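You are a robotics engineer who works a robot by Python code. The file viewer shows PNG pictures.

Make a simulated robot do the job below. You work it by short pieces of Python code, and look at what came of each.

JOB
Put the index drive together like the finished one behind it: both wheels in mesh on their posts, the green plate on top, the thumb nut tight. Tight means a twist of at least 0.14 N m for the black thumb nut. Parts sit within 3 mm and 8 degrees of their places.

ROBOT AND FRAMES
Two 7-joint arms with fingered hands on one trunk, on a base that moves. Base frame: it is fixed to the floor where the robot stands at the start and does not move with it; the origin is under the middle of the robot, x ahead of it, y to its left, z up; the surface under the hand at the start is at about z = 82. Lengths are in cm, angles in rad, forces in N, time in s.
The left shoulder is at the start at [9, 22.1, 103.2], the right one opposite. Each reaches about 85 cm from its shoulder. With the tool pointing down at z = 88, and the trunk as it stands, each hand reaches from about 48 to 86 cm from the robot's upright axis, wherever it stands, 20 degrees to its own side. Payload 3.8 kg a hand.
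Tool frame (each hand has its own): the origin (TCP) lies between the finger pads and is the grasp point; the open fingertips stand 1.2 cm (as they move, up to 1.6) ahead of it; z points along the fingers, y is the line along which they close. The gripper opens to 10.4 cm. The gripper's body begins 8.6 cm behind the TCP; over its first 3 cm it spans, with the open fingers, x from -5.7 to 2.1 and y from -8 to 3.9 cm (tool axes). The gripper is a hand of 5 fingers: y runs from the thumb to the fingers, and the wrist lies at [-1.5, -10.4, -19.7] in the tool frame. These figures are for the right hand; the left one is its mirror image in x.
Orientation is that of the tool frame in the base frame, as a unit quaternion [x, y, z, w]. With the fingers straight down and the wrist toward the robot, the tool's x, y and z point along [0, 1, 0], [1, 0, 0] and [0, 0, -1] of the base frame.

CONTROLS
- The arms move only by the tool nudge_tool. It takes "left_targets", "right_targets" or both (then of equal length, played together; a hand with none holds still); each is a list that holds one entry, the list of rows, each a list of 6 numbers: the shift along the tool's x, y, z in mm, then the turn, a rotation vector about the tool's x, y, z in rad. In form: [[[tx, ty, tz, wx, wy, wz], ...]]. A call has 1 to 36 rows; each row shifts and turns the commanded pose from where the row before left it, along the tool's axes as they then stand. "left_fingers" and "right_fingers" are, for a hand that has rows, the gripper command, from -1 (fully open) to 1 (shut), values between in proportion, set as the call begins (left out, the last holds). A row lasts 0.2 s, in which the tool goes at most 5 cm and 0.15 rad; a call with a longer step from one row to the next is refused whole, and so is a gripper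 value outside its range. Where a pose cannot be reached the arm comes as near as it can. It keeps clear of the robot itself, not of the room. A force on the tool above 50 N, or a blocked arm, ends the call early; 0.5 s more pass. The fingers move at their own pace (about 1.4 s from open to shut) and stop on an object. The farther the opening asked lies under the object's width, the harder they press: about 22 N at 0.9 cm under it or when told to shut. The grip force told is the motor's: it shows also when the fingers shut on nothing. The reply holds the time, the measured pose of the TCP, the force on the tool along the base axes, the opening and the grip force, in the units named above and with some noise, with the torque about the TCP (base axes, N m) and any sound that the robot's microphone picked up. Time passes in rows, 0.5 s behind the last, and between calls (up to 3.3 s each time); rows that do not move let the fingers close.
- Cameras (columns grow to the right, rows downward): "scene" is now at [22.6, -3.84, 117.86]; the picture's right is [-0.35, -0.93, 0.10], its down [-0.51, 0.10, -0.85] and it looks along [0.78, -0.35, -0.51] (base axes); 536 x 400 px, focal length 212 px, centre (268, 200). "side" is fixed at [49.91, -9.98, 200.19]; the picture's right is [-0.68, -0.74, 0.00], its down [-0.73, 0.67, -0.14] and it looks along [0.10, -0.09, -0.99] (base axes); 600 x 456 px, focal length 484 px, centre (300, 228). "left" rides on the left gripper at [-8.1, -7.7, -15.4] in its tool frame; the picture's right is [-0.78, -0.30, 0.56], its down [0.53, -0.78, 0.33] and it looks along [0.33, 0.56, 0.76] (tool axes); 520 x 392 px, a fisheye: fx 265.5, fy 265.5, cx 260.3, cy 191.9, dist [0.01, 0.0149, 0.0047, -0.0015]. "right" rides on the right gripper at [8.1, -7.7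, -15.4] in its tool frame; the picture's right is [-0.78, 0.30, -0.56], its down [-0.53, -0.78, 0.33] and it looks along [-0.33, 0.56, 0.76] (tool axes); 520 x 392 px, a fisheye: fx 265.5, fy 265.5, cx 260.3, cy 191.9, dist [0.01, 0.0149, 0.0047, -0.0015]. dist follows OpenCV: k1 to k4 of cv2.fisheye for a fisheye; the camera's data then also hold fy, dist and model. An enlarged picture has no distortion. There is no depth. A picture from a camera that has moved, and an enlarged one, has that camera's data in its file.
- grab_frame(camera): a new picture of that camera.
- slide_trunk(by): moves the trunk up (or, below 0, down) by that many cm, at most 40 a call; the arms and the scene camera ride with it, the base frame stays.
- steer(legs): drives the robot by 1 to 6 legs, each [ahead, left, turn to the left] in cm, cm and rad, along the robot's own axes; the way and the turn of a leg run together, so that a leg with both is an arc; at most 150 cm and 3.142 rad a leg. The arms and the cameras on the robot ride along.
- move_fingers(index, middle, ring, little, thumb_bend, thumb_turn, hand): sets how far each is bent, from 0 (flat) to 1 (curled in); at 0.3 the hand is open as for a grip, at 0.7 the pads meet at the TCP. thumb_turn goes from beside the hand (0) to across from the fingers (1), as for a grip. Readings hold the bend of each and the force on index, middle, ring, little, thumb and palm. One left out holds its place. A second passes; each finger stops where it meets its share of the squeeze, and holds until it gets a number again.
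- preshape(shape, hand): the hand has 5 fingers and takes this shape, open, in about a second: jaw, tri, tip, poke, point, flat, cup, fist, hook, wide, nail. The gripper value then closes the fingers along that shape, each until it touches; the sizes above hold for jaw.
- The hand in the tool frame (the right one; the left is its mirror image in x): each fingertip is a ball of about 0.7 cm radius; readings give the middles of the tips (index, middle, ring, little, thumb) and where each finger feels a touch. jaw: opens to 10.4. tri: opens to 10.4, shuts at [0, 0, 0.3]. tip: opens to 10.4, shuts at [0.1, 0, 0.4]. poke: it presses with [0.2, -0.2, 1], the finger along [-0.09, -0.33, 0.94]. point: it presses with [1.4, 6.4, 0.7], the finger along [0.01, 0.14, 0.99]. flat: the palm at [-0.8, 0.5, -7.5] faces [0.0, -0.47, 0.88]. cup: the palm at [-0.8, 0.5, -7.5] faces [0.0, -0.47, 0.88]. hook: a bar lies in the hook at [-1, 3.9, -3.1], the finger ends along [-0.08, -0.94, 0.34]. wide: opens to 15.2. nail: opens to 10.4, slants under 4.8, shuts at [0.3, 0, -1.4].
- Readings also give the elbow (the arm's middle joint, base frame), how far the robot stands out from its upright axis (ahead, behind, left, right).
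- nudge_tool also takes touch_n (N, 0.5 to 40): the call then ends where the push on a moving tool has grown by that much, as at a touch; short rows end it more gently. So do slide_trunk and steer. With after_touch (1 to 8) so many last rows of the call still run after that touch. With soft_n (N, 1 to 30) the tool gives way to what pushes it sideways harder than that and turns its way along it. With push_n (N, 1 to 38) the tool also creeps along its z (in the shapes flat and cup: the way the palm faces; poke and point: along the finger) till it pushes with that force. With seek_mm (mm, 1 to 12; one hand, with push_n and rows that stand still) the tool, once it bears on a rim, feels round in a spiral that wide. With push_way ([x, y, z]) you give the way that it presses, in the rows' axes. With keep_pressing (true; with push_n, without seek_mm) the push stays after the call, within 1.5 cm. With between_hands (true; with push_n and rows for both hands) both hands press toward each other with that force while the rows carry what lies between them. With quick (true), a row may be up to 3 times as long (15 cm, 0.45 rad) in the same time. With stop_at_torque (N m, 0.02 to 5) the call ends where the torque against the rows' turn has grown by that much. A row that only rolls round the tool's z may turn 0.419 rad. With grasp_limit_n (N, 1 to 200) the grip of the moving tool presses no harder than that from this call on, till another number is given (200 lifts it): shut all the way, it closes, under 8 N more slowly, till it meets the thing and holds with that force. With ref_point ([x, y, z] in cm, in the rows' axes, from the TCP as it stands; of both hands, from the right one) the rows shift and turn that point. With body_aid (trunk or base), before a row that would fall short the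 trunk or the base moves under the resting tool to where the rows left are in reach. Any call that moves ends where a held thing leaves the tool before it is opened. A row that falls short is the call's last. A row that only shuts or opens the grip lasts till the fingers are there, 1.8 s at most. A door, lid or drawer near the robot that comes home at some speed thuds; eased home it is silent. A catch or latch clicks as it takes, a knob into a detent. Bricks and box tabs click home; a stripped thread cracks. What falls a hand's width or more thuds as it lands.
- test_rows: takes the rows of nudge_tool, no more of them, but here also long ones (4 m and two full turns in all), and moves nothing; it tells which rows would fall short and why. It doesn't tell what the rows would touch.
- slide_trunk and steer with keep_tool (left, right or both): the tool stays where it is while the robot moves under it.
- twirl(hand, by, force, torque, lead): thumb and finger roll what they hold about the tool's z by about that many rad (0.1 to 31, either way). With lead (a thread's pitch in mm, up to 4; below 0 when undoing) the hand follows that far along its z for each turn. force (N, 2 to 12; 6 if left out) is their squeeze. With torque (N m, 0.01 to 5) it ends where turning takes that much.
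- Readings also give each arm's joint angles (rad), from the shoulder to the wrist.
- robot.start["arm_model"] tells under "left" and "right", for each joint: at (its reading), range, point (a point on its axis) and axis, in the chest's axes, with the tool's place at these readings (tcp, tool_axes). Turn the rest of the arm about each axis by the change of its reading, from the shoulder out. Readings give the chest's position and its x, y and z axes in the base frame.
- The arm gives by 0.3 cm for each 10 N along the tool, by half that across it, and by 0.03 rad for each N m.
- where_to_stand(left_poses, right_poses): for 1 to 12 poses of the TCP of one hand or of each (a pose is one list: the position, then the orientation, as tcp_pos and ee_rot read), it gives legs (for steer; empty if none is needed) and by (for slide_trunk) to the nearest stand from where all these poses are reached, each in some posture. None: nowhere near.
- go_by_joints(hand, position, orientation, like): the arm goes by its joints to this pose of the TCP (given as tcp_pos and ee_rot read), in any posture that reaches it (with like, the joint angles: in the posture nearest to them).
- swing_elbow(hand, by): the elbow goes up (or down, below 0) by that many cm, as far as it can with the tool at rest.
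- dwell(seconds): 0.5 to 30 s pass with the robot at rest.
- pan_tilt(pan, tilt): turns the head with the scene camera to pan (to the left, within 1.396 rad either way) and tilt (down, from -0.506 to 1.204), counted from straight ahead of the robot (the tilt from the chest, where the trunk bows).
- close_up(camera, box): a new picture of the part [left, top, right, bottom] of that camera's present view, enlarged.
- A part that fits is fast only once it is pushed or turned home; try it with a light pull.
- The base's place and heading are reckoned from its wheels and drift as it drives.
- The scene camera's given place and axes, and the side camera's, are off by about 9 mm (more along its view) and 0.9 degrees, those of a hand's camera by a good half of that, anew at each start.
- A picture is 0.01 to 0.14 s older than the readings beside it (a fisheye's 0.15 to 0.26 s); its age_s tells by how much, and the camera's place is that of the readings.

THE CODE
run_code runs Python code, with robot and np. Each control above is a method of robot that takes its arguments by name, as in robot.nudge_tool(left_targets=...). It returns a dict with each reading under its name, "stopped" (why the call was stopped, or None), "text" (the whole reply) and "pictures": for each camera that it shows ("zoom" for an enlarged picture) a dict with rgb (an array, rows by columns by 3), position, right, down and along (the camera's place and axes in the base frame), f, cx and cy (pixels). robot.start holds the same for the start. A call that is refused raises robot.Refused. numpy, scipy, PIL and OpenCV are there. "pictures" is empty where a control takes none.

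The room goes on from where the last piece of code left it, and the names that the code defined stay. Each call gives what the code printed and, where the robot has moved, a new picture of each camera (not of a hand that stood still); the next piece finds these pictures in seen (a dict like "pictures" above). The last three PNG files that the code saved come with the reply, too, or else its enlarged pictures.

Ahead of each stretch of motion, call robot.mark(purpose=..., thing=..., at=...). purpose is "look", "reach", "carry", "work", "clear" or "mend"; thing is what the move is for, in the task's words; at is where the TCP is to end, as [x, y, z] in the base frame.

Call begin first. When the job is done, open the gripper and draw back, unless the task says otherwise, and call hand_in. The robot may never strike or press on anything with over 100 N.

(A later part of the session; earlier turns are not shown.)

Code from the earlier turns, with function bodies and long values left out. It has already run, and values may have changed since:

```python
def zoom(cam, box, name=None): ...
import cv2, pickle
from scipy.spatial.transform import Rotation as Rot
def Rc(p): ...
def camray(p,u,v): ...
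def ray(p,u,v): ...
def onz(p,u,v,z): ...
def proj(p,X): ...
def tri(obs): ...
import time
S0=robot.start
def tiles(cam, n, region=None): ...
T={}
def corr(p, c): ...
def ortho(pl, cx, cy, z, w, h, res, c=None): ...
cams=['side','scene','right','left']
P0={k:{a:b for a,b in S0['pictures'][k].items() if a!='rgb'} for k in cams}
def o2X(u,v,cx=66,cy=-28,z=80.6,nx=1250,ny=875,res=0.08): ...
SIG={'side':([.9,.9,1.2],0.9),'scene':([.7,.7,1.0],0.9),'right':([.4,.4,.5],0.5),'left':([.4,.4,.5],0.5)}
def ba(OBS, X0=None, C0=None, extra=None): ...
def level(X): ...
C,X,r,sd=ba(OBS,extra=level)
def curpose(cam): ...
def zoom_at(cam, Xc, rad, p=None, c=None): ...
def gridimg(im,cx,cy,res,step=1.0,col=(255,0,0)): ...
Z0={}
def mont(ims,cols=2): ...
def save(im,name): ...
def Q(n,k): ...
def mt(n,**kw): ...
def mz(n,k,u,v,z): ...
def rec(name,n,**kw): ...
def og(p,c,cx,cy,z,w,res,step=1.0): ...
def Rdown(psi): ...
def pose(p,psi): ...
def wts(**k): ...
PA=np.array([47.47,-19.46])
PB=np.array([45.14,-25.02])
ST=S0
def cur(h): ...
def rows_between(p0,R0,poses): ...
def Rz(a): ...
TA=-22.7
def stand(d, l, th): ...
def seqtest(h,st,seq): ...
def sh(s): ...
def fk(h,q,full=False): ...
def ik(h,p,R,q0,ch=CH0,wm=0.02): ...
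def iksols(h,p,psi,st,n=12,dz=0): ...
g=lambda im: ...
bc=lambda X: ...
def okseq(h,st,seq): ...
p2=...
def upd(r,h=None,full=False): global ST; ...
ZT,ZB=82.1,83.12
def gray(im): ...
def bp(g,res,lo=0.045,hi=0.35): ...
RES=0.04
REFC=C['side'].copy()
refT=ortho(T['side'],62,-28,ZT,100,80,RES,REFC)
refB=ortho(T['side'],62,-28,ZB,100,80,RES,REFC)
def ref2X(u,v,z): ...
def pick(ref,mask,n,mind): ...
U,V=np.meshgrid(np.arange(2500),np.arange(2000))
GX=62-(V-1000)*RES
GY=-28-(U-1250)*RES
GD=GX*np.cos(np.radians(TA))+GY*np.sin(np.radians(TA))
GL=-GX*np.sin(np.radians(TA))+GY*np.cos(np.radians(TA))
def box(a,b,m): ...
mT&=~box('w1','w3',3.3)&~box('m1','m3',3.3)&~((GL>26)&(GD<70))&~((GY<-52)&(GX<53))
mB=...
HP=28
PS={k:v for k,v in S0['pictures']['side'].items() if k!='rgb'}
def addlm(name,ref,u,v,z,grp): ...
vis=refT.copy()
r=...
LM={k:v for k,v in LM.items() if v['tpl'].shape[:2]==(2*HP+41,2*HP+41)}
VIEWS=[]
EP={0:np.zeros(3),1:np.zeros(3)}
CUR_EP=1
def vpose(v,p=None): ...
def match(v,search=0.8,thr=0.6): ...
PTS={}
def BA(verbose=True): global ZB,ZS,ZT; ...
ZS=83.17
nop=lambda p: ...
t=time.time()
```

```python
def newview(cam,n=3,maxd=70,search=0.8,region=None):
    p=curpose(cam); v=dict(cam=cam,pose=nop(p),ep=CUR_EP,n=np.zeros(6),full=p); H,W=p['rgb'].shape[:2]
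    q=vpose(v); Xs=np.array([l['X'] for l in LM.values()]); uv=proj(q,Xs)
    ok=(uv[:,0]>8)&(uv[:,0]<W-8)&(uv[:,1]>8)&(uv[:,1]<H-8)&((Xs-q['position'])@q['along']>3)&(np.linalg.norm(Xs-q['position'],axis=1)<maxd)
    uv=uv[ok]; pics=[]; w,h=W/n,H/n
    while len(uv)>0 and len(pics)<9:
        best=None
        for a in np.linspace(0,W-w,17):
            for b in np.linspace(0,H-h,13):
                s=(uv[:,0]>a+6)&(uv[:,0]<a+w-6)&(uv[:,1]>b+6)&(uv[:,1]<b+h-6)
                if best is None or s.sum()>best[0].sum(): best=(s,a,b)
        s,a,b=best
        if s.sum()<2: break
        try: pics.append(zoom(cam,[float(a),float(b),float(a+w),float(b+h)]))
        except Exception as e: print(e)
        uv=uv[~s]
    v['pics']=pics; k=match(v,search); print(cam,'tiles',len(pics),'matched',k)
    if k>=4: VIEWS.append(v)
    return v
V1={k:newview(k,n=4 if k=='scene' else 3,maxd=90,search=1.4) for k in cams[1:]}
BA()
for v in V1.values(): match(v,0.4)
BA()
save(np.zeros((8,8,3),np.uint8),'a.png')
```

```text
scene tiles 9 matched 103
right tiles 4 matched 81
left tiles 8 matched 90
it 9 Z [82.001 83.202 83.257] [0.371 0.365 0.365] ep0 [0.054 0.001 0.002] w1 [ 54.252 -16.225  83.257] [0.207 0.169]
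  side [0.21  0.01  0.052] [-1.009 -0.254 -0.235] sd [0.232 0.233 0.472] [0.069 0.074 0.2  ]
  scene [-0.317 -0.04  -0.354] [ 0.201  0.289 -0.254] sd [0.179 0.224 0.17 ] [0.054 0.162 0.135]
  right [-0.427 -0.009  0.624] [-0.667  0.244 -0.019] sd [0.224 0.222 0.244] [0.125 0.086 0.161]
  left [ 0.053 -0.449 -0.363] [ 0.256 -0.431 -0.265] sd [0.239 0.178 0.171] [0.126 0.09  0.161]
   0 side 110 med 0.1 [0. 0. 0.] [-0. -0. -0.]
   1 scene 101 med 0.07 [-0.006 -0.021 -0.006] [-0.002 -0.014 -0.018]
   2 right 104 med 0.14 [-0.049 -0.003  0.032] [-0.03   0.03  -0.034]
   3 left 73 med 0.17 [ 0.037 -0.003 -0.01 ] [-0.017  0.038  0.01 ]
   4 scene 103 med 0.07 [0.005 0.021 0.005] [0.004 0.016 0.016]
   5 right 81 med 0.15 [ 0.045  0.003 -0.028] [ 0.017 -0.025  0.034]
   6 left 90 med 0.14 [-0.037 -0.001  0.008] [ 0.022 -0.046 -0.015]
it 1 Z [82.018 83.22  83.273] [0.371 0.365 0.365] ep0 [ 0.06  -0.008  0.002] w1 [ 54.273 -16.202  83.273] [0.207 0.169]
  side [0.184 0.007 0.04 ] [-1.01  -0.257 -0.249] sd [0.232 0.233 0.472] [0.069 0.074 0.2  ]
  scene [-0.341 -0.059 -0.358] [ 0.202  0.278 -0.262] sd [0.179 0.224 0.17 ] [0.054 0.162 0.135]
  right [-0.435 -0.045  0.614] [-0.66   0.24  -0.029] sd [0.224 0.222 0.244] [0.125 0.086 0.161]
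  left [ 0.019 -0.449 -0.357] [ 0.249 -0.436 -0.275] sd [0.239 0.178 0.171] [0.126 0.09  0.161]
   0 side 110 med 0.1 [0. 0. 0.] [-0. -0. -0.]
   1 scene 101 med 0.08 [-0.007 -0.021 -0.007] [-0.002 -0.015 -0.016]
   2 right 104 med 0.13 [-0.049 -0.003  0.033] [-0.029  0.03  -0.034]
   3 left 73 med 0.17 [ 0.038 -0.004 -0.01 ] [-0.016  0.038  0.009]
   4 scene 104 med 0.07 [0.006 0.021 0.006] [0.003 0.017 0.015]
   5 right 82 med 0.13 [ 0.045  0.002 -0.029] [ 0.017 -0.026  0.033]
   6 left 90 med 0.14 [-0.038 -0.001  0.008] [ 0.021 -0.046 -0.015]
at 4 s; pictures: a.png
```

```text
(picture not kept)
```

```python
def Q(n,k): return vpose(VIEWS[cams.index(k)],Z0[n,k])
def parts():
    F={}
    F['knob']=mt('drv',side=(322,193),scene=(900,125),right=(304,762))[0]
    F['pin']=mt('drv',side=(483,222),scene=(1071,263),right=(314,907))[0]
    F['star']=mt('star',side=(281,219),scene=(864,161),right=(252,668),left=(840,764))[0]
    F['nut']=mt('nut',side=(300,225),scene=(871,195),right=(276,787),left=(854,776))[0]
    F['A']=mt('posts',side=(186,264),scene=(734,110),right=(206,666),left=(733,760))[0]
    F['B']=mt('posts',side=(430,176),scene=(1024,111),right=(356,831),left=(1092,719))[0]
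    F['wA']=mt('posts',side=(176.5,269.5),scene=(715,209),right=(223,710),left=(707,786))[0]
    F['wB']=mt('posts',side=(413,185),scene=(992,216),right=(365,866),left=(1031,751))[0]
    F['gs1']=mt('green',side=(257,167),scene=(811,141),right=(296,730))[0]
    F['gs3']=mt('green',side=(343,288),scene=(922,247),right=(240,821))[0]
    F['green']=(F['gs1']+F['gs3'])/2
    return F
F=parts()
for k,v in F.items(): print(k,v)
r=robot.preshape(shape='tri',hand='right'); upd(r,'right')
```

```text
knob [ 62.379 -65.261  85.63 ]
pin [ 59.647 -68.536  83.43 ]
star [91.964  6.182 83.993]
nut [62.158  3.096 83.433]
A [ 47.773 -19.331  86.422]
B [ 45.454 -24.861  87.308]
wA [ 47.758 -19.333  83.374]
wB [ 45.46  -24.871  84.073]
gs1 [ 50.626 -52.436  83.179]
gs3 [ 47.994 -51.973  83.295]
green [ 49.31  -52.205  83.237]
t 4.4 stopped: None
  right: pos [ 35.94 -56.77 113.4 ] yaw -22.17 z [ 0.001 -0.002 -1.   ] F [-0.4, 0.0, 0.0] M [0.06, -0.02, -0.06]
     open 10.18 grip 0.0 ff [0.1, 0.1, 0.1, 0.0, 0.0, 0.1] bend [0.31, 0.3, 0.92, 0.92, 0.3, 0.97]
     tips [[0.92, 5.82, 0.3], [-0.92, 5.96, 0.4], [-2.49, -0.8, -5.19], [-3.71, -0.83, -5.58], [0.01, -5.86, 0.18]]
     q [0.843, 2.065, 0.021, 1.759, 2.044, -1.412, 0.18] elbow [-1.81, -46.36, 116.81] chest [17.09, -2.59, 104.26]
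at 4 s; pictures: scene, side
```

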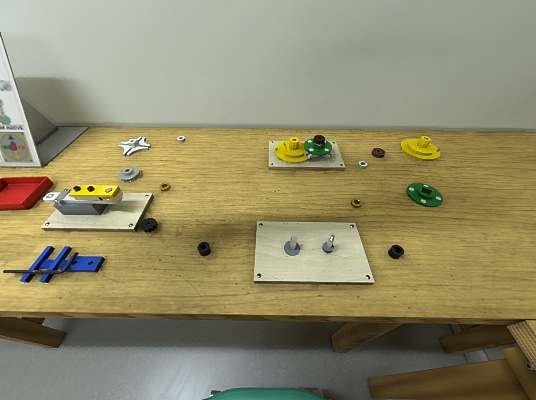

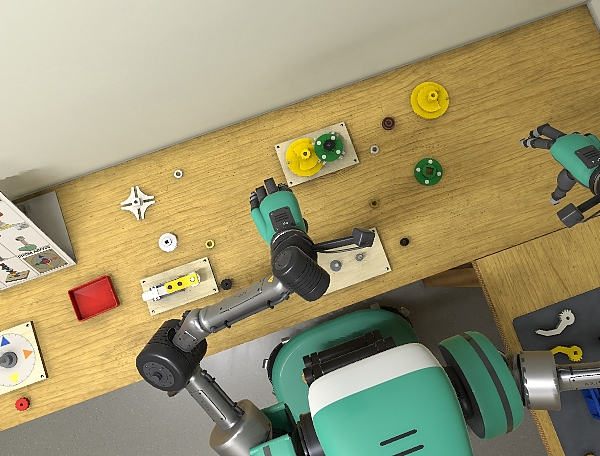

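```python
from scipy.interpolate import CubicSpline, PchipInterpolator
def yaw_of(R): return np.degrees(np.arctan2(R[1,1],R[0,1]))
CMD={}
def base(h): return CMD[h] if h in CMD else cur(h)
def path(h,wps,vmax=4.0,wmax=0.13,nmin=3,n=None,start=None):
    # wps: list of (pos, yaw) or (pos, R); smooth curve through them with soft start and end
    p0,R0=start or base(h); P=[p0]+[np.array(w[0],float) for w in wps]
    Y=[yaw_of(R0)]; Tl=[Rot.from_matrix(R0@Rdown(Y[0]).T).as_rotvec()]
    for w in wps:
        if np.ndim(w[1])==0: Y.append(w[1]); Tl.append(np.zeros(3))
        else:
            y=yaw_of(w[1]); y+=360*np.round((Y[-1]-y)/360); Y.append(y); Tl.append(Rot.from_matrix(w[1]@Rdown(y).T).as_rotvec())
    A=np.c_[np.array(P),np.radians(Y),np.array(Tl)]
    cost=lambda D:np.maximum(np.linalg.norm(D[:,:3],axis=1)/vmax,np.linalg.norm(D[:,3:],axis=1)/wmax)
    s=np.r_[0,np.cumsum(cost(np.diff(A,axis=0))+1e-6)]; f=PchipInterpolator(s,A,axis=0)
    ss=np.linspace(0,s[-1],400); D=f(ss); L_=np.r_[0,np.cumsum(cost(np.diff(D,axis=0))+1e-12)]
    N=n or max(nmin,int(np.ceil(L_[-1]+2)))
    w=np.minimum(1,np.minimum(np.arange(N)+1,N-np.arange(N))/2.6); u=np.cumsum(w)/w.sum()*L_[-1]
    return [(a[:3],Rot.from_rotvec(a[4:]).as_matrix()@Rdown(np.degrees(a[3]))) for a in f(np.interp(u,L_,ss))]
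def test(h,poses): return robot.test_rows(**{h+'_targets':[rows_between(*base(h),poses)]})['text']
def play(h,poses,fingers=None,hold=0,**kw):
    rows=rows_between(*base(h),poses)+[[0.]*6]*hold
    a={h+'_targets':[rows]}
    if fingers is not None: a[h+'_fingers']=float(fingers)
    r=robot.nudge_tool(**a,**kw); upd(r,h)
    if r.get('stopped') or any(k in kw for k in ('push_n','soft_n','seek_mm')): CMD.pop(h,None)
    elif poses: CMD[h]=poses[-1]
    if h in CMD: print('     cmd',CMD[h][0],'err',np.array(r[h+'_tcp_pos'])-CMD[h][0])
    return r
gw=lambda w:1-2*w/10.4
pin_dir=np.degrees(np.arctan2(*(F['pin']-F['knob'])[[1,0]])); AB=np.degrees(np.arctan2(*(F['wA']-F['wB'])[[1,0]])); print(pin_dir,AB,AB-pin_dir)
P1=-85
ps=path('right',[([57,-64.5,98],-72),([*F['knob'][:2],90.5],P1)])
print(len(ps),test('right',ps+[([*F['knob'][:2],84.8],Rdown(P1)),([*F['knob'][:2],91],Rdown(P1)),([52,-45,93],Rdown(10)),([*F['A'][:2],91],Rdown(112)),([*F['A'][:2],86],Rdown(112))]))
```

```text
-129.82711870085691 67.46725979709633 197.29437849795323
12 every row is in reach
right fingertips at the last pose, as now bent (base frame): [[44.5, -14.2, 85.7], [46.2, -13.4, 85.6], [50.2, -19.0, 91.1], [51.3, -18.6, 91.6], [49.8, -24.7, 85.8]]
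at 4 s; pictures: scene, side
```

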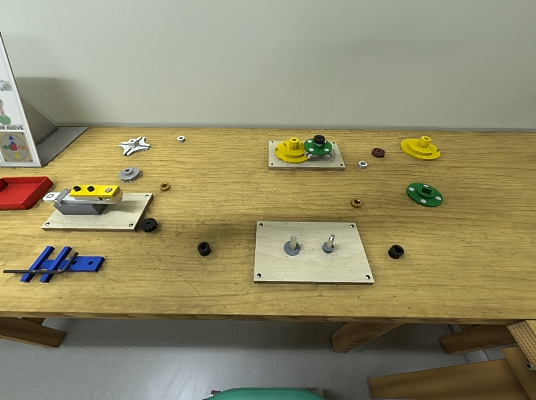

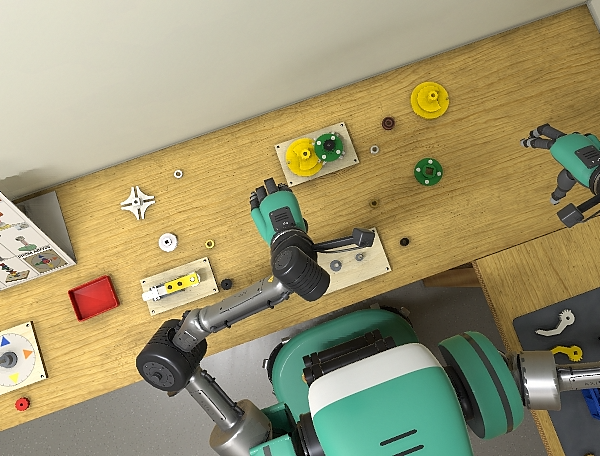

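```python
r=play('right',ps,fingers=gw(5.0))
```

```text
t 7.5 stopped: None
  right: pos [ 62.31 -65.07  90.37] yaw -84.84 z [ 0.002  0.004 -1.   ] F [0.9, 0.3, 0.8] M [0.0, -0.01, 0.0]
     open 4.92 grip 0.1 ff [0.1, 0.0, 0.2, 0.1, 0.0, 0.1] bend [0.51, 0.51, 0.95, 0.96, 0.5, 1.0]
     tips [[0.74, 3.16, 0.36], [-0.91, 3.21, 0.28], [-2.46, -0.64, -5.54], [-3.75, -0.87, -6.2], [0.06, -3.14, 0.29]]
     q [-0.812, 2.522, 0.841, 1.035, 1.482, -1.306, 1.461] elbow [27.78, -47.18, 113.56] chest [16.83, -2.47, 104.68]
     cmd [ 62.379 -65.261  90.5  ] err [-0.069  0.191 -0.13 ]
at 8 s; pictures: scene, right, side
```

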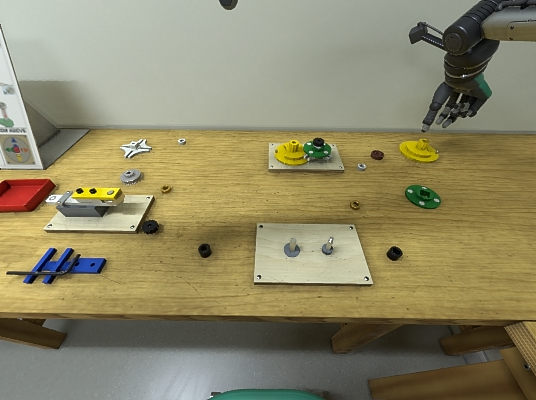

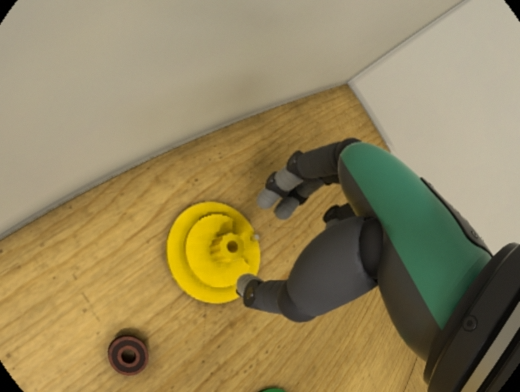

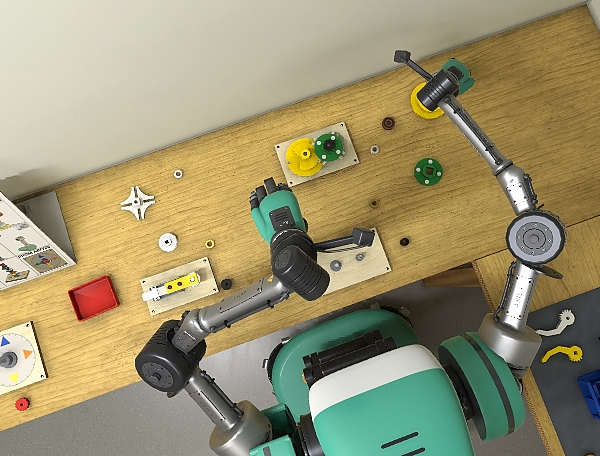

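```python
TC={}
for h in ('left','right'):
    R=Rot.from_quat(S0[h+'_ee_rot']).as_matrix(); p=S0['pictures'][h]
    print(h,R.T@(p['position']-np.array(S0[h+'_tcp_pos'])),'\n',(R.T@Rc(p)).T)
p=r['pictures']['right']; R=Rot.from_quat(r['right_ee_rot']).as_matrix(); print(R.T@(p['position']-np.array(r['right_tcp_pos'])),(R.T@Rc(p)).T, p['position'])
p2=curpose('right'); print(p2['position'],p2['along'],p['along'])
print(r['right_ee_rot'],r['right_tcp_pos'])
v=newview('right',n=2.2,maxd=45,search=1.0); BA()
match(v,0.4); BA(False)
F=parts(); print(F['knob'],F['A'])
zk=zoom_at('right',F['knob']-[0,0,1],5.2,c=C['right'])
save(og(vpose(v,zk),None,*F['knob'],10,1/60),'a.png')
```

```text
left [ -8.032  -7.852 -15.538] 
 [[-0.776 -0.294  0.558]
 [ 0.534 -0.777  0.333]
 [ 0.336  0.557  0.76 ]]
right [  8.091  -7.499 -15.5  ] 
 [[-0.777  0.294 -0.556]
 [-0.533 -0.778  0.333]
 [-0.335  0.555  0.762]]
Traceback (most recent call last):
  File "code31", line 6, in <module>
    p=r['pictures']['right']; R=Rot.from_quat(r['right_ee_rot']).as_matrix(); print(R.T@(p['position']-np.array(r['right_tcp_pos'])),(R.T@Rc(p)).T, p['position'])
      ~~~~~~~~~~~~~^^^^^^^^^
KeyError: 'right'
at 8 s; pictures: none, as the robot has not moved
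```

```python
def rel(p,pos,quat):
    R=Rot.from_quat(quat).as_matrix(); return R.T@(p['position']-np.array(pos)), np.degrees(Rot.from_matrix(R.T@Rc(p)).as_rotvec())
print(rel(S0['pictures']['right'],S0['right_tcp_pos'],S0['right_ee_rot']))
print(rel(V1['right']['pose'],[35.93,-56.76,113.42],[0.83,0.558,0,0.001]))
print(rel(seen['right'],ST['right_tcp_pos'],ST['right_ee_rot']), nop(seen['right']))
p2=curpose('right'); print(rel(p2,ST['right_tcp_pos'],ST['right_ee_rot']),nop(p2))
print(rel(S0['pictures']['left'],S0['left_tcp_pos'],S0['left_ee_rot']))
print(rel(V1['left']['pose'],[60.12,-16.48,114.41],[0.829,0.559,0.001,0.0]))
print(rel(curpose('left'),ST['left_tcp_pos'],ST['left_ee_rot']),ST['left_tcp_pos'],ST['left_ee_rot'])
def fkbase(h,S):
    P,R=fk(h,S[h+'_joint angles']); A=np.array(S['chest axes']).T; return np.array(S['chest position'])+A@P, A@R
print(fkbase('right',ST)[0],ST['right_tcp_pos'],fkbase('right',S0)[0],S0['right_tcp_pos'],fkbase('left',S0)[0],S0['left_tcp_pos'])
v=newview('right',n=2.2,maxd=45,search=1.0); BA()
match(v,0.4); BA(False)
F=parts(); print(F['knob'],F['A'])
zk=zoom_at('right',F['knob']-[0,0,1],5.2,c=C['right'])
save(og(vpose(v,zk),None,*F['knob'],10,1/60),'a.png')
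```

```text
(array([  8.091,  -7.499, -15.5  ]), array([-38.617,  38.471, 143.778]))
(array([  8.118,  -7.729, -15.272]), array([-38.561,  38.374, 143.62 ]))
(array([  8.23 ,  -7.775, -15.422]), array([-38.61 ,  38.403, 143.531])) {'position': array([ 69.78, -56.65, 105.84]), 'right': array([-0.746, -0.368,  0.554]), 'down': array([-0.603,  0.727, -0.329]), 'along': array([-0.281, -0.58 , -0.764]), 'f': 265.5, 'cx': 260.3, 'cy': 191.9, 'fy': 265.5, 'dist': array([ 0.01 ,  0.015,  0.005, -0.002]), 'model': 'fisheye', 'age_s': 0.205}
(array([  8.23 ,  -7.775, -15.422]), array([-38.61 ,  38.403, 143.531])) {'position': array([ 69.78, -56.65, 105.84]), 'right': array([-0.746, -0.368,  0.554]), 'down': array([-0.603,  0.727, -0.329]), 'along': array([-0.281, -0.58 , -0.764]), 'f': 265.5, 'cx': 260.3, 'cy': 191.9, 'fy': 265.5, 'dist': array([ 0.01 ,  0.015,  0.005, -0.002]), 'model': 'fisheye', 'age_s': 0.205}
(array([ -8.032,  -7.852, -15.538]), array([ -38.758,  -38.581, -143.633]))
(array([ -8.143,  -7.833, -15.582]), array([ -38.377,  -38.326, -143.687]))
(array([ -8.142,  -7.88 , -15.576]), array([ -38.465,  -38.494, -143.654])) [60.15, -16.5, 114.38] [0.829, 0.559, 0.0, -0.001]
[ 62.142 -64.851  90.369] [62.31, -65.07, 90.37] [ 42.94  -43.086 113.397] [42.93, -43.07, 113.31] [ 50.277   3.433 114.5  ] [50.37, 3.3, 114.43]
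right tiles 2 matched 16
it 9 Z [82.027 83.225 83.28 ] [0.213 0.213 0.213] ep0 [ 0.017 -0.062  0.002] w1 [ 54.296 -16.28   83.28 ] [0.149 0.102]
  side [0.289 0.008 0.195] [-0.983 -0.297 -0.409] sd [0.178 0.19  0.268] [0.066 0.065 0.13 ]
  scene [-0.226 -0.081 -0.255] [ 0.217  0.156 -0.36 ] sd [0.143 0.206 0.146] [0.053 0.111 0.096]
  right [-0.405 -0.091  0.769] [-0.577  0.223 -0.124] sd [0.112 0.13  0.174] [0.085 0.068 0.109]
  left [ 0.092 -0.504 -0.31 ] [ 0.173 -0.497 -0.398] sd [0.195 0.131 0.149] [0.093 0.073 0.112]
   0 side 110 med 0.11 [0. 0. 0.] [-0. -0. -0.]
   1 scene 101 med 0.08 [-0.02  -0.013  0.011] [ 0.002 -0.027  0.005]
   2 right 104 med 0.13 [-0.037 -0.004  0.011] [-0.016  0.013 -0.05 ]
   3 left 73 med 0.18 [ 0.044 -0.002 -0.017] [-0.018  0.045  0.012]
   4 scene 104 med 0.07 [ 0.019  0.013 -0.012] [-0.001  0.027 -0.008]
   5 right 82 med 0.15 [ 0.048 -0.019 -0.042] [ 0.045 -0.044  0.018]
   6 left 90 med 0.14 [-0.043 -0.003  0.015] [ 0.021 -0.054 -0.02 ]
   7 right 16 med 0.31 [-0.014  0.022  0.036] [-0.04   0.035  0.03 ]
[ 62.532 -65.253  85.634] [ 47.815 -19.423  86.424]
at 8 s; pictures: a.png
```

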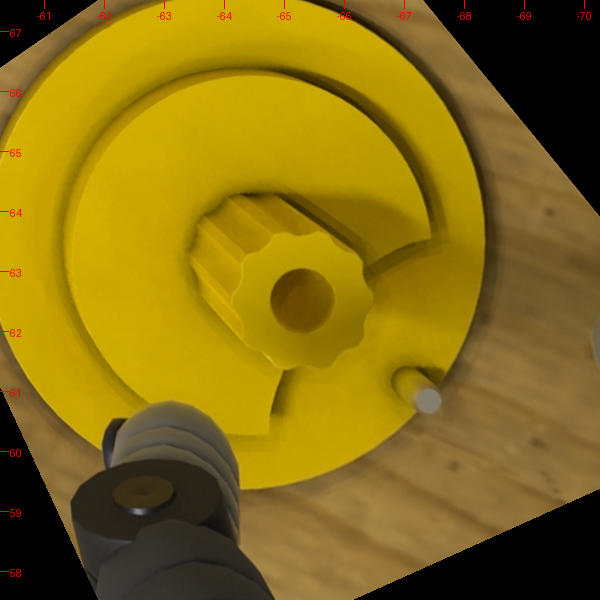

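```python
MT={'right':(np.array([8.12,-7.7,-15.4]),Rot.from_rotvec(np.radians([-38.59,38.42,143.65])).as_matrix()),
    'left':(np.array([-8.12,-7.7,-15.4]),Rot.from_rotvec(np.radians([-38.59,-38.42,-143.65])).as_matrix())}
def toolcam(h,p):
    # the picture's camera in the tool frame
    q=dict(p); q['position']=MT[h][0]; q['right'],q['down'],q['along']=MT[h][1].T; return corr(q,C[h])
def tool_from_view(v):
    h=v['cam']; q=vpose(v); t=toolcam(h,v['pose']); R=Rc(q)@Rc(t).T; return q['position']-R@t['position'],R
def draw_pts(im,q,pts,col=(255,0,0),r=1):
    for u,w in proj(q,pts): cv2.circle(im,(int(round((u-.5)*16)),int(round((w-.5)*16))),16*r,col,-1,cv2.LINE_AA,4)
def circ(c,r,n=48,R=np.eye(3)):
    a=np.linspace(0,2*np.pi,n,endpoint=False); return np.array(c)+(np.c_[r*np.cos(a),r*np.sin(a),0*a])@R.T
def ball(q,c,r=0.7):
    d=np.array(c)-q['position']; d/=np.linalg.norm(d); e=np.cross(d,[0,0,1.]); e/=np.linalg.norm(e); return circ(c,r,24,np.c_[e,np.cross(d,e),d])
pt,Rt=tool_from_view(v); print(pt,yaw_of(Rt),Rt[:,2])
zz=zoom('right',[200,170,340,320]); q=toolcam('right',zz); im=zz['rgb'].copy()
for t_ in np.array(ST['right_fingertips'])[[0,1,4]]: draw_pts(im,q,ball(q,t_))
save(cv2.resize(im,None,fx=1.6,fy=1.6),'a.png')
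```

```text
[ 62.385 -64.99   90.361] -84.79666726714557 [ 0.     0.004 -1.   ]
at 8 s; pictures: a.png
```

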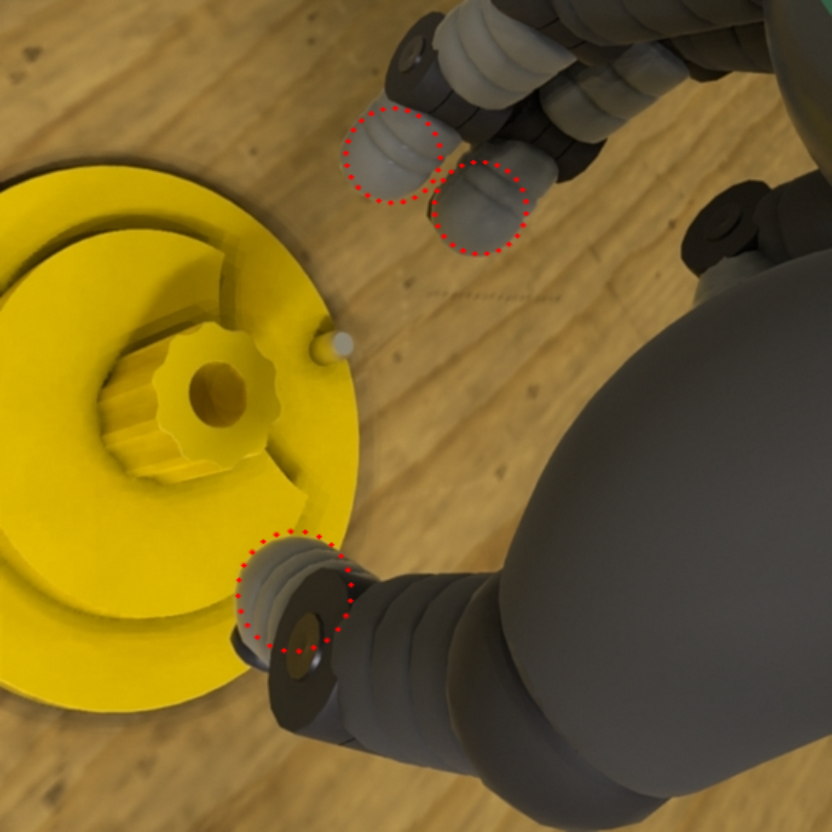

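```python
def shifted(h,d,dyaw=0):
    p,R=base(h); return (p+np.array(d,float),Rz(dyaw)@R)
tgt=F['knob']*[1,1,0]+[0,0,85.05]-0.1*Rt[:,1]
r=play('right',path('right',[shifted('right',tgt-pt)],vmax=1.6),fingers=gw(4.0))
r=play('right',[],fingers=1.0,hold=1)
print(r['text'])
```

```text
t 9.2 stopped: None
  right: pos [ 62.4  -65.23  85.07] yaw -84.84 z [-0.     0.004 -1.   ] F [-0.2, -0.2, -0.2] M [-0.02, -0.01, -0.02]
     open 4.06 grip 0.0 ff [0.2, 0.0, 0.0, 0.0, 0.0, 0.0] bend [0.55, 0.54, 0.95, 0.96, 0.53, 1.0]
     tips [[0.81, 2.75, 0.4], [-0.93, 2.8, 0.35], [-2.54, -0.67, -5.67], [-3.6, -0.83, -6.12], [-0.04, -2.78, 0.27]]
     q [-0.895, 2.524, 0.817, 1.042, 1.457, -1.223, 1.525] elbow [28.51, -47.74, 111.64] chest [16.82, -2.46, 104.68]
     cmd [ 62.516 -65.424  85.19 ] err [-0.116  0.194 -0.12 ]
t 11.5 stopped: None
  right: pos [ 62.41 -65.22  85.08] yaw -84.84 z [-0.     0.004 -1.   ] F [-0.2, 0.2, 0.1] M [-0.01, 0.01, 0.01]
     open 0.0 grip 12.7 ff [0.0, 0.0, 0.1, 0.1, 0.0, 0.0] bend [0.7, 0.71, 0.95, 0.96, 0.7, 1.0]
     tips [[0.89, 0.4, 0.4], [-0.88, 0.27, 0.34], [-2.54, -0.67, -5.67], [-3.6, -0.83, -6.12], [-0.02, -0.68, 0.32]]
     q [-0.894, 2.524, 0.817, 1.042, 1.457, -1.225, 1.525] elbow [28.56, -47.52, 111.3] chest [16.83, -2.46, 104.68]
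     cmd [ 62.516 -65.424  85.19 ] err [-0.106  0.204 -0.11 ]
time: 11.5
left_tcp_pos: [60.15, -16.49, 114.38]
left_ee_rot: [0.829, 0.559, 0.0, -0.001]
left_contact_force: [-0.3, -0.4, 0.9]
left_mean force: [0.16, 0.05, -0.18]
left_moment: [0.0, -0.03, -0.01]
left_opening: 10.4
left_gripper_force: 0.0
left_shape: jaw
left_bend: [0.3, 0.3, 0.3, 0.3, 0.3, 0.97]
left_finger forces: [0.0, 0.0, 0.0, 0.0, 0.0, 0.0]
left_fingertips: [[-0.61, 5.84, 0.3], [1.09, 5.9, 0.4], [2.86, 6.05, 0.02], [4.29, 5.71, -1.92], [-0.05, -5.91, 0.16]]
left_joint angles: [2.185, 0.379, -1.019, 1.632, 1.281, -2.004, 1.108]
left_elbow: [56.31, 14.68, 114.31]
right_tcp_pos: [62.41, -65.22, 85.08]
right_ee_rot: [0.999, 0.045, 0.0, -0.002]
right_contact_force: [-0.2, 0.2, 0.1]
right_mean force: [-0.07, -0.14, 0.0]
right_moment: [-0.01, 0.01, 0.01]
right_opening: 0.0
right_gripper_force: 12.7
right_shape: tri
right_bend: [0.7, 0.71, 0.95, 0.96, 0.7, 1.0]
right_finger forces: [0.0, 0.0, 0.1, 0.1, 0.0, 0.0]
right_fingertips: [[0.89, 0.4, 0.4], [-0.88, 0.27, 0.34], [-2.54, -0.67, -5.67], [-3.6, -0.83, -6.12], [-0.02, -0.68, 0.32]]
right_joint angles: [-0.894, 2.524, 0.817, 1.042, 1.457, -1.225, 1.525]
right_elbow: [28.56, -47.52, 111.3]
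right joints allow a turn about the tool's z of: [0.175, -1.745]
trunk travel left (down, up): [-12.5, 33.1]
robot x, y, heading: [12.3, -0.73, -0.387]
stands out: [74.6, 38.4, 38.1, 46.1]
chest position: [16.83, -2.46, 104.68]
chest axes: [[0.8905, -0.361, -0.277], [0.3758, 0.9267, 0.0001], [0.2567, -0.1041, 0.9609]]
head pan, tilt: [0.0, 0.55]
at 11 s; pictures: scene, right, side
```

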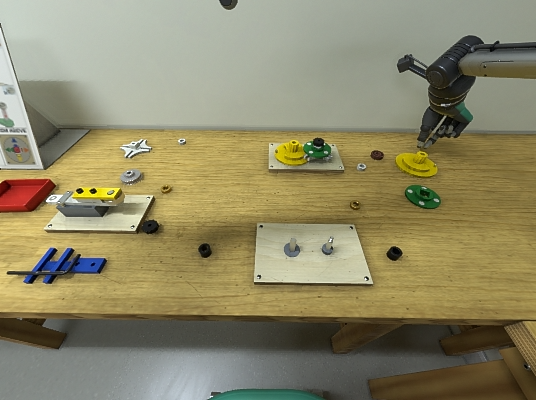

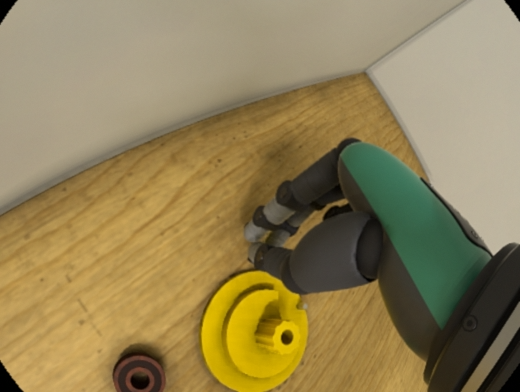

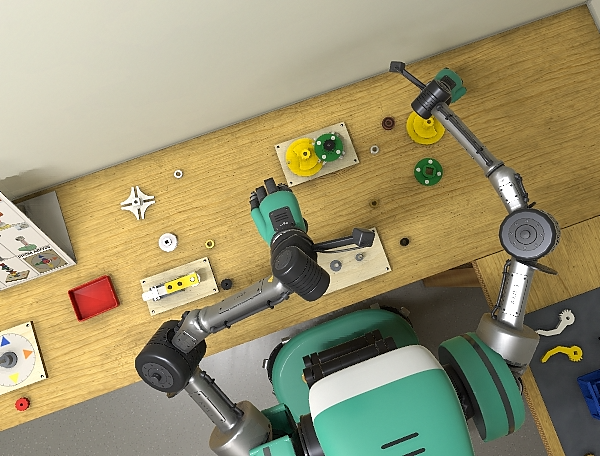

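```python
v=newview('right',n=2.2,maxd=45,search=0.6); BA(False); pt,Rt=tool_from_view(v); print(pt,yaw_of(Rt))
F=parts()
zs=zoom('side',[390,90,470,160]); zc=zoom('scene',[385,120,465,185]); zr=zoom('right',[190,215,340,392])
vs=dict(cam='scene',pose=nop(zc),ep=1,n=np.zeros(6))
a=og(vpose(VIEWS[0],zs),None,58,-61,85.63,16,1/37.5); b=og(vpose(v,zr),None,58,-61,85.63,16,1/37.5)
save(mont([a,b,zc['rgb'],zr['rgb']]),'a.png')
```

```text
right tiles 2 matched 4
[ 62.596 -65.169  85.109] -84.82229991246321
at 11 s; pictures: a.png
```

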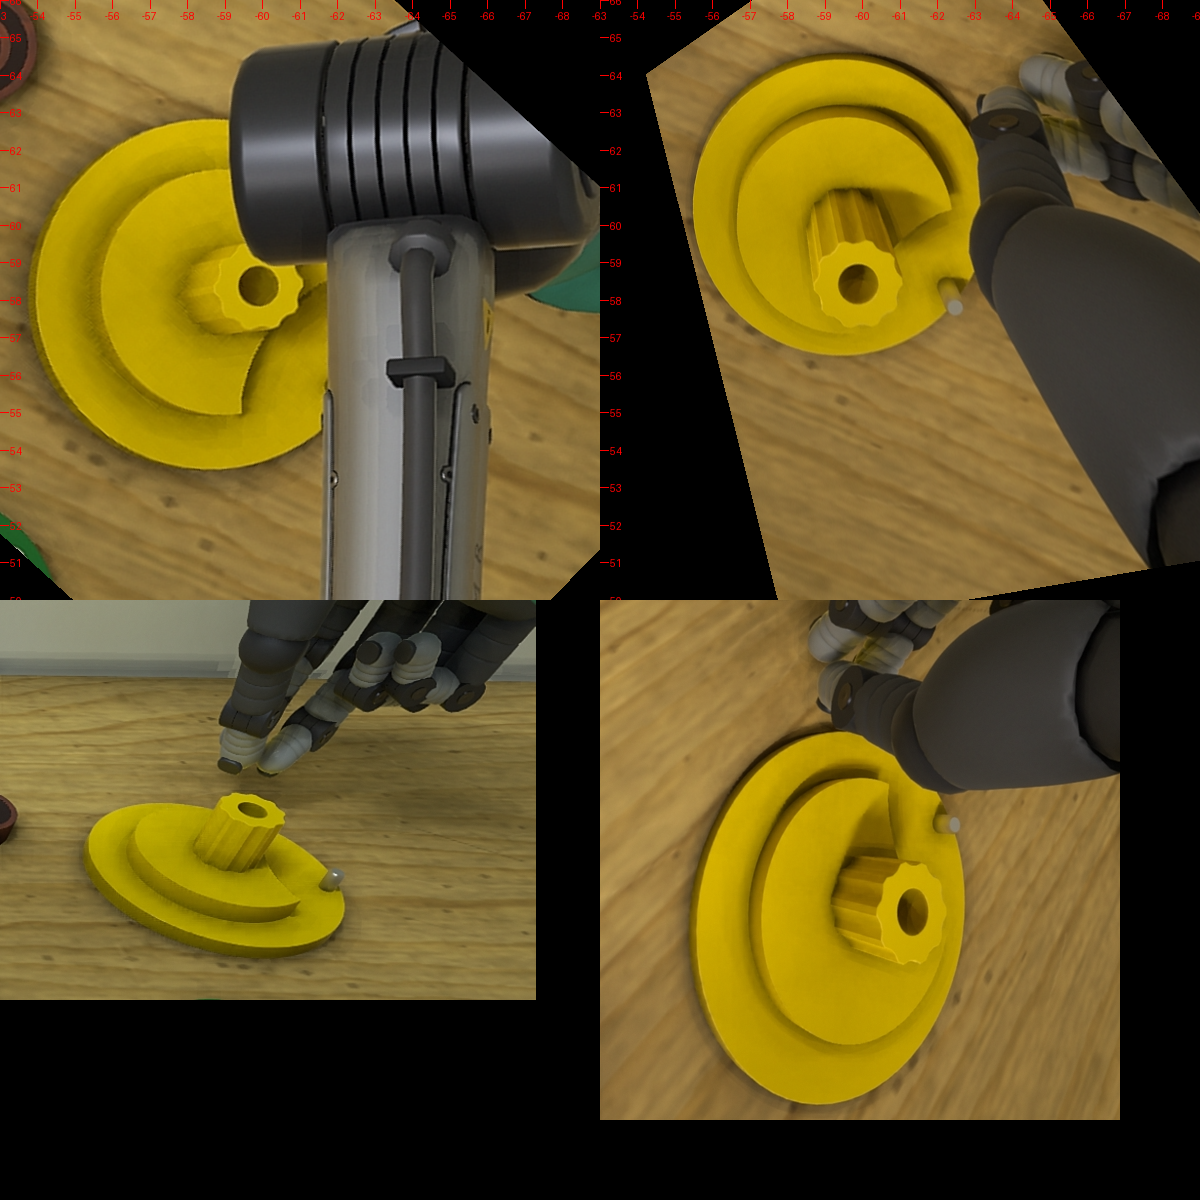

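```python
qr=vpose(v,zr); qs=vpose(VIEWS[0],zs)
kn,e=tri([(qr,312,312),(qs,*proj(qs,[58+(300-286)/37.5,-61+(300-258.5)/37.5,85.63])[0])]); print(kn,e)
kn2=onz(qr,312.5,312,85.63); pn=onz(qr,354.5,225,83.43); print(kn2,pn,np.linalg.norm((pn-kn2)[:2]))
KN=(kn+kn2)/2; pin_dir=np.degrees(np.arctan2(*(pn-kn2)[[1,0]])); AB=np.degrees(np.arctan2(*(F['wA']-F['wB'])[[1,0]])); print(pin_dir,AB,AB-pin_dir)
P1=-88
ps=path('right',[([61.6,-64.2,88.6],-85.5),([*KN[:2],90.0],P1)],vmax=2.5)
print(len(ps),test('right',ps+[([*KN[:2],84.8],Rdown(P1)),([*KN[:2],91],Rdown(P1)),([52,-45,93],Rdown(10)),([*F['A'][:2],91],Rdown(P1+AB-pin_dir)),([*F['A'][:2],86],Rdown(P1+AB-pin_dir))]))
```

```text
[ 58.379 -59.897  85.54 ] [np.float64(0.02408782499180364), np.float64(0.024087824991787275)]
[ 58.45  -59.863  85.63 ] [ 55.906 -63.269  83.43 ] 4.251219556062806
-126.75859188780795 67.63962721294777 194.39821910075574
6 every row is in reach
right fingertips at the last pose, as now bent (base frame): [[46.6, -19.2, 85.6], [48.4, -18.8, 85.6], [50.2, -19.3, 91.6], [51.3, -19.1, 92.2], [47.8, -20.0, 85.7]]
at 11 s; pictures: scene, side
```

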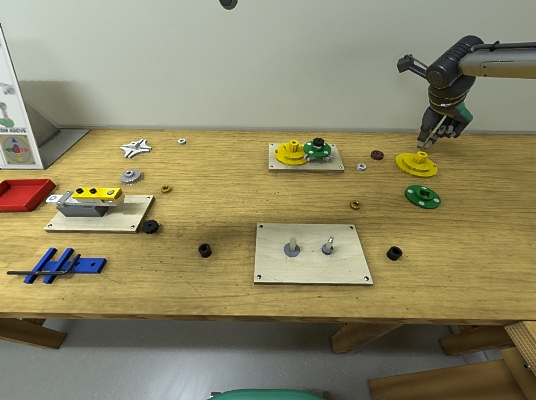

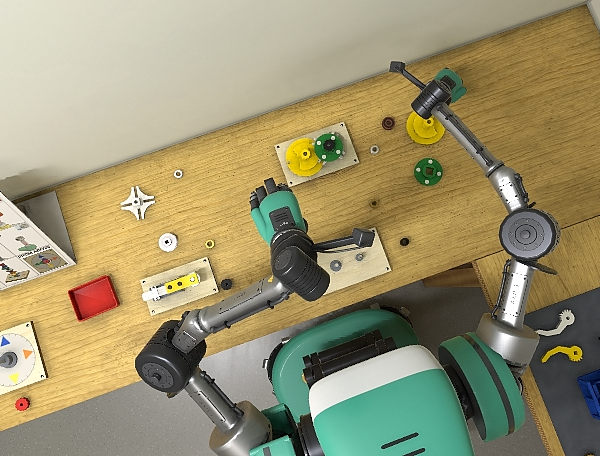

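```python
robot.mark(purpose='mend',thing='yellow driver wheel',at=[float(KN[0]),float(KN[1]),85.0])
r=play('right',ps,fingers=gw(5.0))
r=robot.preshape(shape='tip',hand='right'); upd(r,'right')
```

```text
t 13.2 stopped: None
  right: pos [ 58.15 -59.77  89.77] yaw -87.82 z [-0.006 -0.002 -1.   ] F [0.9, 0.2, 0.9] M [-0.02, -0.03, 0.02]
     open 4.87 grip 0.1 ff [0.1, 0.1, 0.1, 0.1, 0.0, 0.0] bend [0.5, 0.51, 0.95, 0.96, 0.52, 1.0]
     tips [[0.91, 3.14, 0.35], [-0.91, 3.15, 0.35], [-2.46, -0.68, -5.54], [-3.6, -0.83, -6.12], [0.01, -3.27, 0.33]]
     q [-0.653, 2.407, 0.792, 1.417, 1.424, -1.415, 1.714] elbow [23.81, -48.67, 115.4] chest [16.97, -2.62, 104.3]
     cmd [ 58.415 -59.88   90.   ] err [-0.265  0.11  -0.23 ]
t 14.1 stopped: None
  right: pos [ 58.16 -59.78  89.77] yaw -87.82 z [-0.006  0.002 -1.   ] F [-0.7, -0.6, -0.4] M [0.03, 0.0, -0.02]
     open 10.38 grip 0.0 ff [0.0, 0.0, 0.1, 0.0, 0.0, 0.0] bend [0.31, 0.91, 0.95, 0.96, 0.33, 0.97]
     tips [[0.02, 5.84, 0.21], [-0.93, -0.39, -4.4], [-2.46, -0.68, -5.54], [-3.6, -0.83, -6.12], [-0.01, -5.9, 0.23]]
     q [-0.654, 2.407, 0.792, 1.415, 1.426, -1.415, 1.712] elbow [23.81, -48.67, 115.4] chest [16.97, -2.62, 104.3]
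at 14 s; pictures: scene, right, side
```

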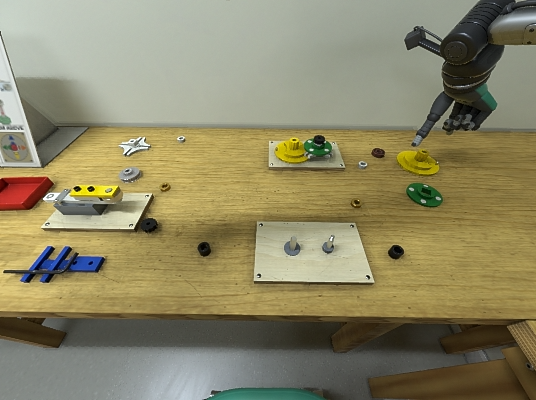

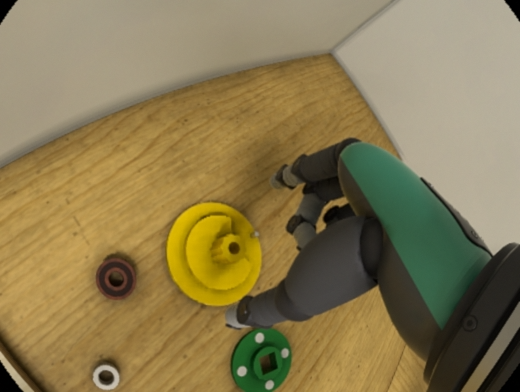

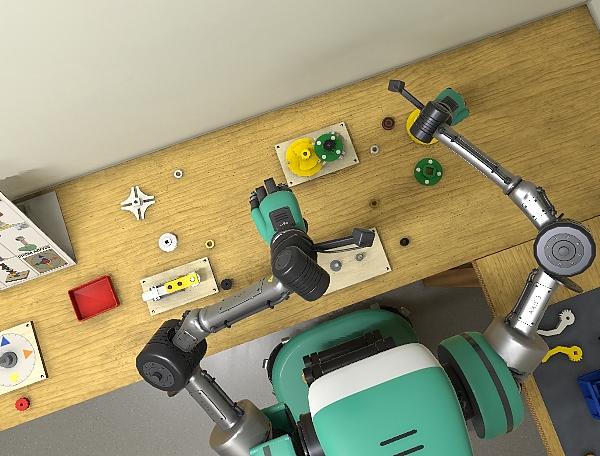

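```python
v=newview('right',n=2.2,maxd=45,search=0.6); BA(False); pt,Rt=tool_from_view(v); print(pt,yaw_of(Rt),Rt[:,2]); F=parts()
zk=zoom_at('right',KN-[0,0,1],5.2,c=C['right'])
save(og(vpose(v,zk),None,KN[0],KN[1],F['knob'][2],10,1/60),'a.png'); print(KN,F['knob'],C['right'])
```

```text
right tiles 2 matched 11
[ 58.287 -59.794  89.849] -87.77723904028016 [-0.005 -0.001 -1.   ]
[ 58.415 -59.88   85.585] [ 62.551 -65.289  85.622] [-0.376 -0.091  0.821 -0.01   0.004 -0.002]
at 14 s; pictures: a.png
```

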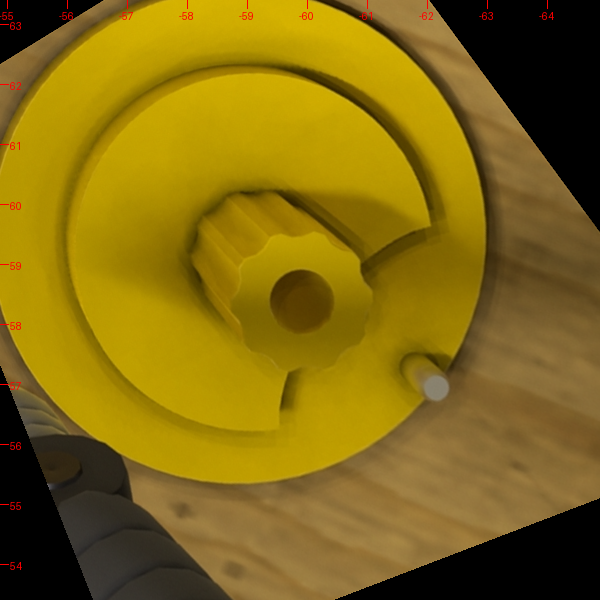

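```python
tgt=np.array([58.39,-59.91,85.0])-0.03*Rt[:,0]
p,R=shifted('right',tgt-pt)
r=play('right',path('right',[(p,R)],vmax=1.3),fingers=gw(3.4))
r=play('right',[],fingers=1.0,hold=1,grasp_limit_n=7)
```

```text
t 15.8 stopped: None
  right: pos [ 58.25 -59.88  85.11] yaw -87.71 z [-0.006  0.002 -1.   ] F [0.2, -0.4, 0.2] M [-0.01, 0.0, 0.0]
     open 3.75 grip 11.0 ff [0.0, 0.0, 0.1, 0.1, 0.0, 0.0] bend [0.58, 0.93, 0.95, 0.96, 0.54, 1.0]
     tips [[-0.08, 2.34, 0.43], [-0.9, -0.32, -4.74], [-2.48, -0.7, -5.62], [-3.6, -0.83, -6.12], [0.0, -2.81, 0.41]]
     q [-0.728, 2.41, 0.764, 1.428, 1.389, -1.342, 1.78] elbow [24.63, -49.05, 113.62] chest [16.98, -2.62, 104.3]
     cmd [ 58.488 -59.998  85.151] err [-0.238  0.118 -0.041]
t 17.3 stopped: None
  right: pos [ 58.25 -59.88  85.11] yaw -87.82 z [-0.006  0.002 -1.   ] F [-0.4, 0.5, 0.2] M [0.02, -0.02, 0.04]
     open 2.1 grip 6.7 ff [5.9, 0.1, 0.0, 0.0, 5.8, 0.0] bend [0.63, 0.96, 0.98, 0.99, 0.63, 1.0]
     tips [[0.13, 1.59, 0.39], [-0.9, -0.36, -5.22], [-2.46, -0.64, -6.02], [-3.59, -0.74, -6.45], [-0.01, -1.66, 0.36]]
     q [-0.728, 2.41, 0.764, 1.428, 1.389, -1.342, 1.78] elbow [24.63, -49.05, 113.62] chest [16.98, -2.63, 104.3]
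     cmd [ 58.488 -59.998  85.151] err [-0.238  0.118 -0.041]
at 17 s; pictures: scene, right, side
```

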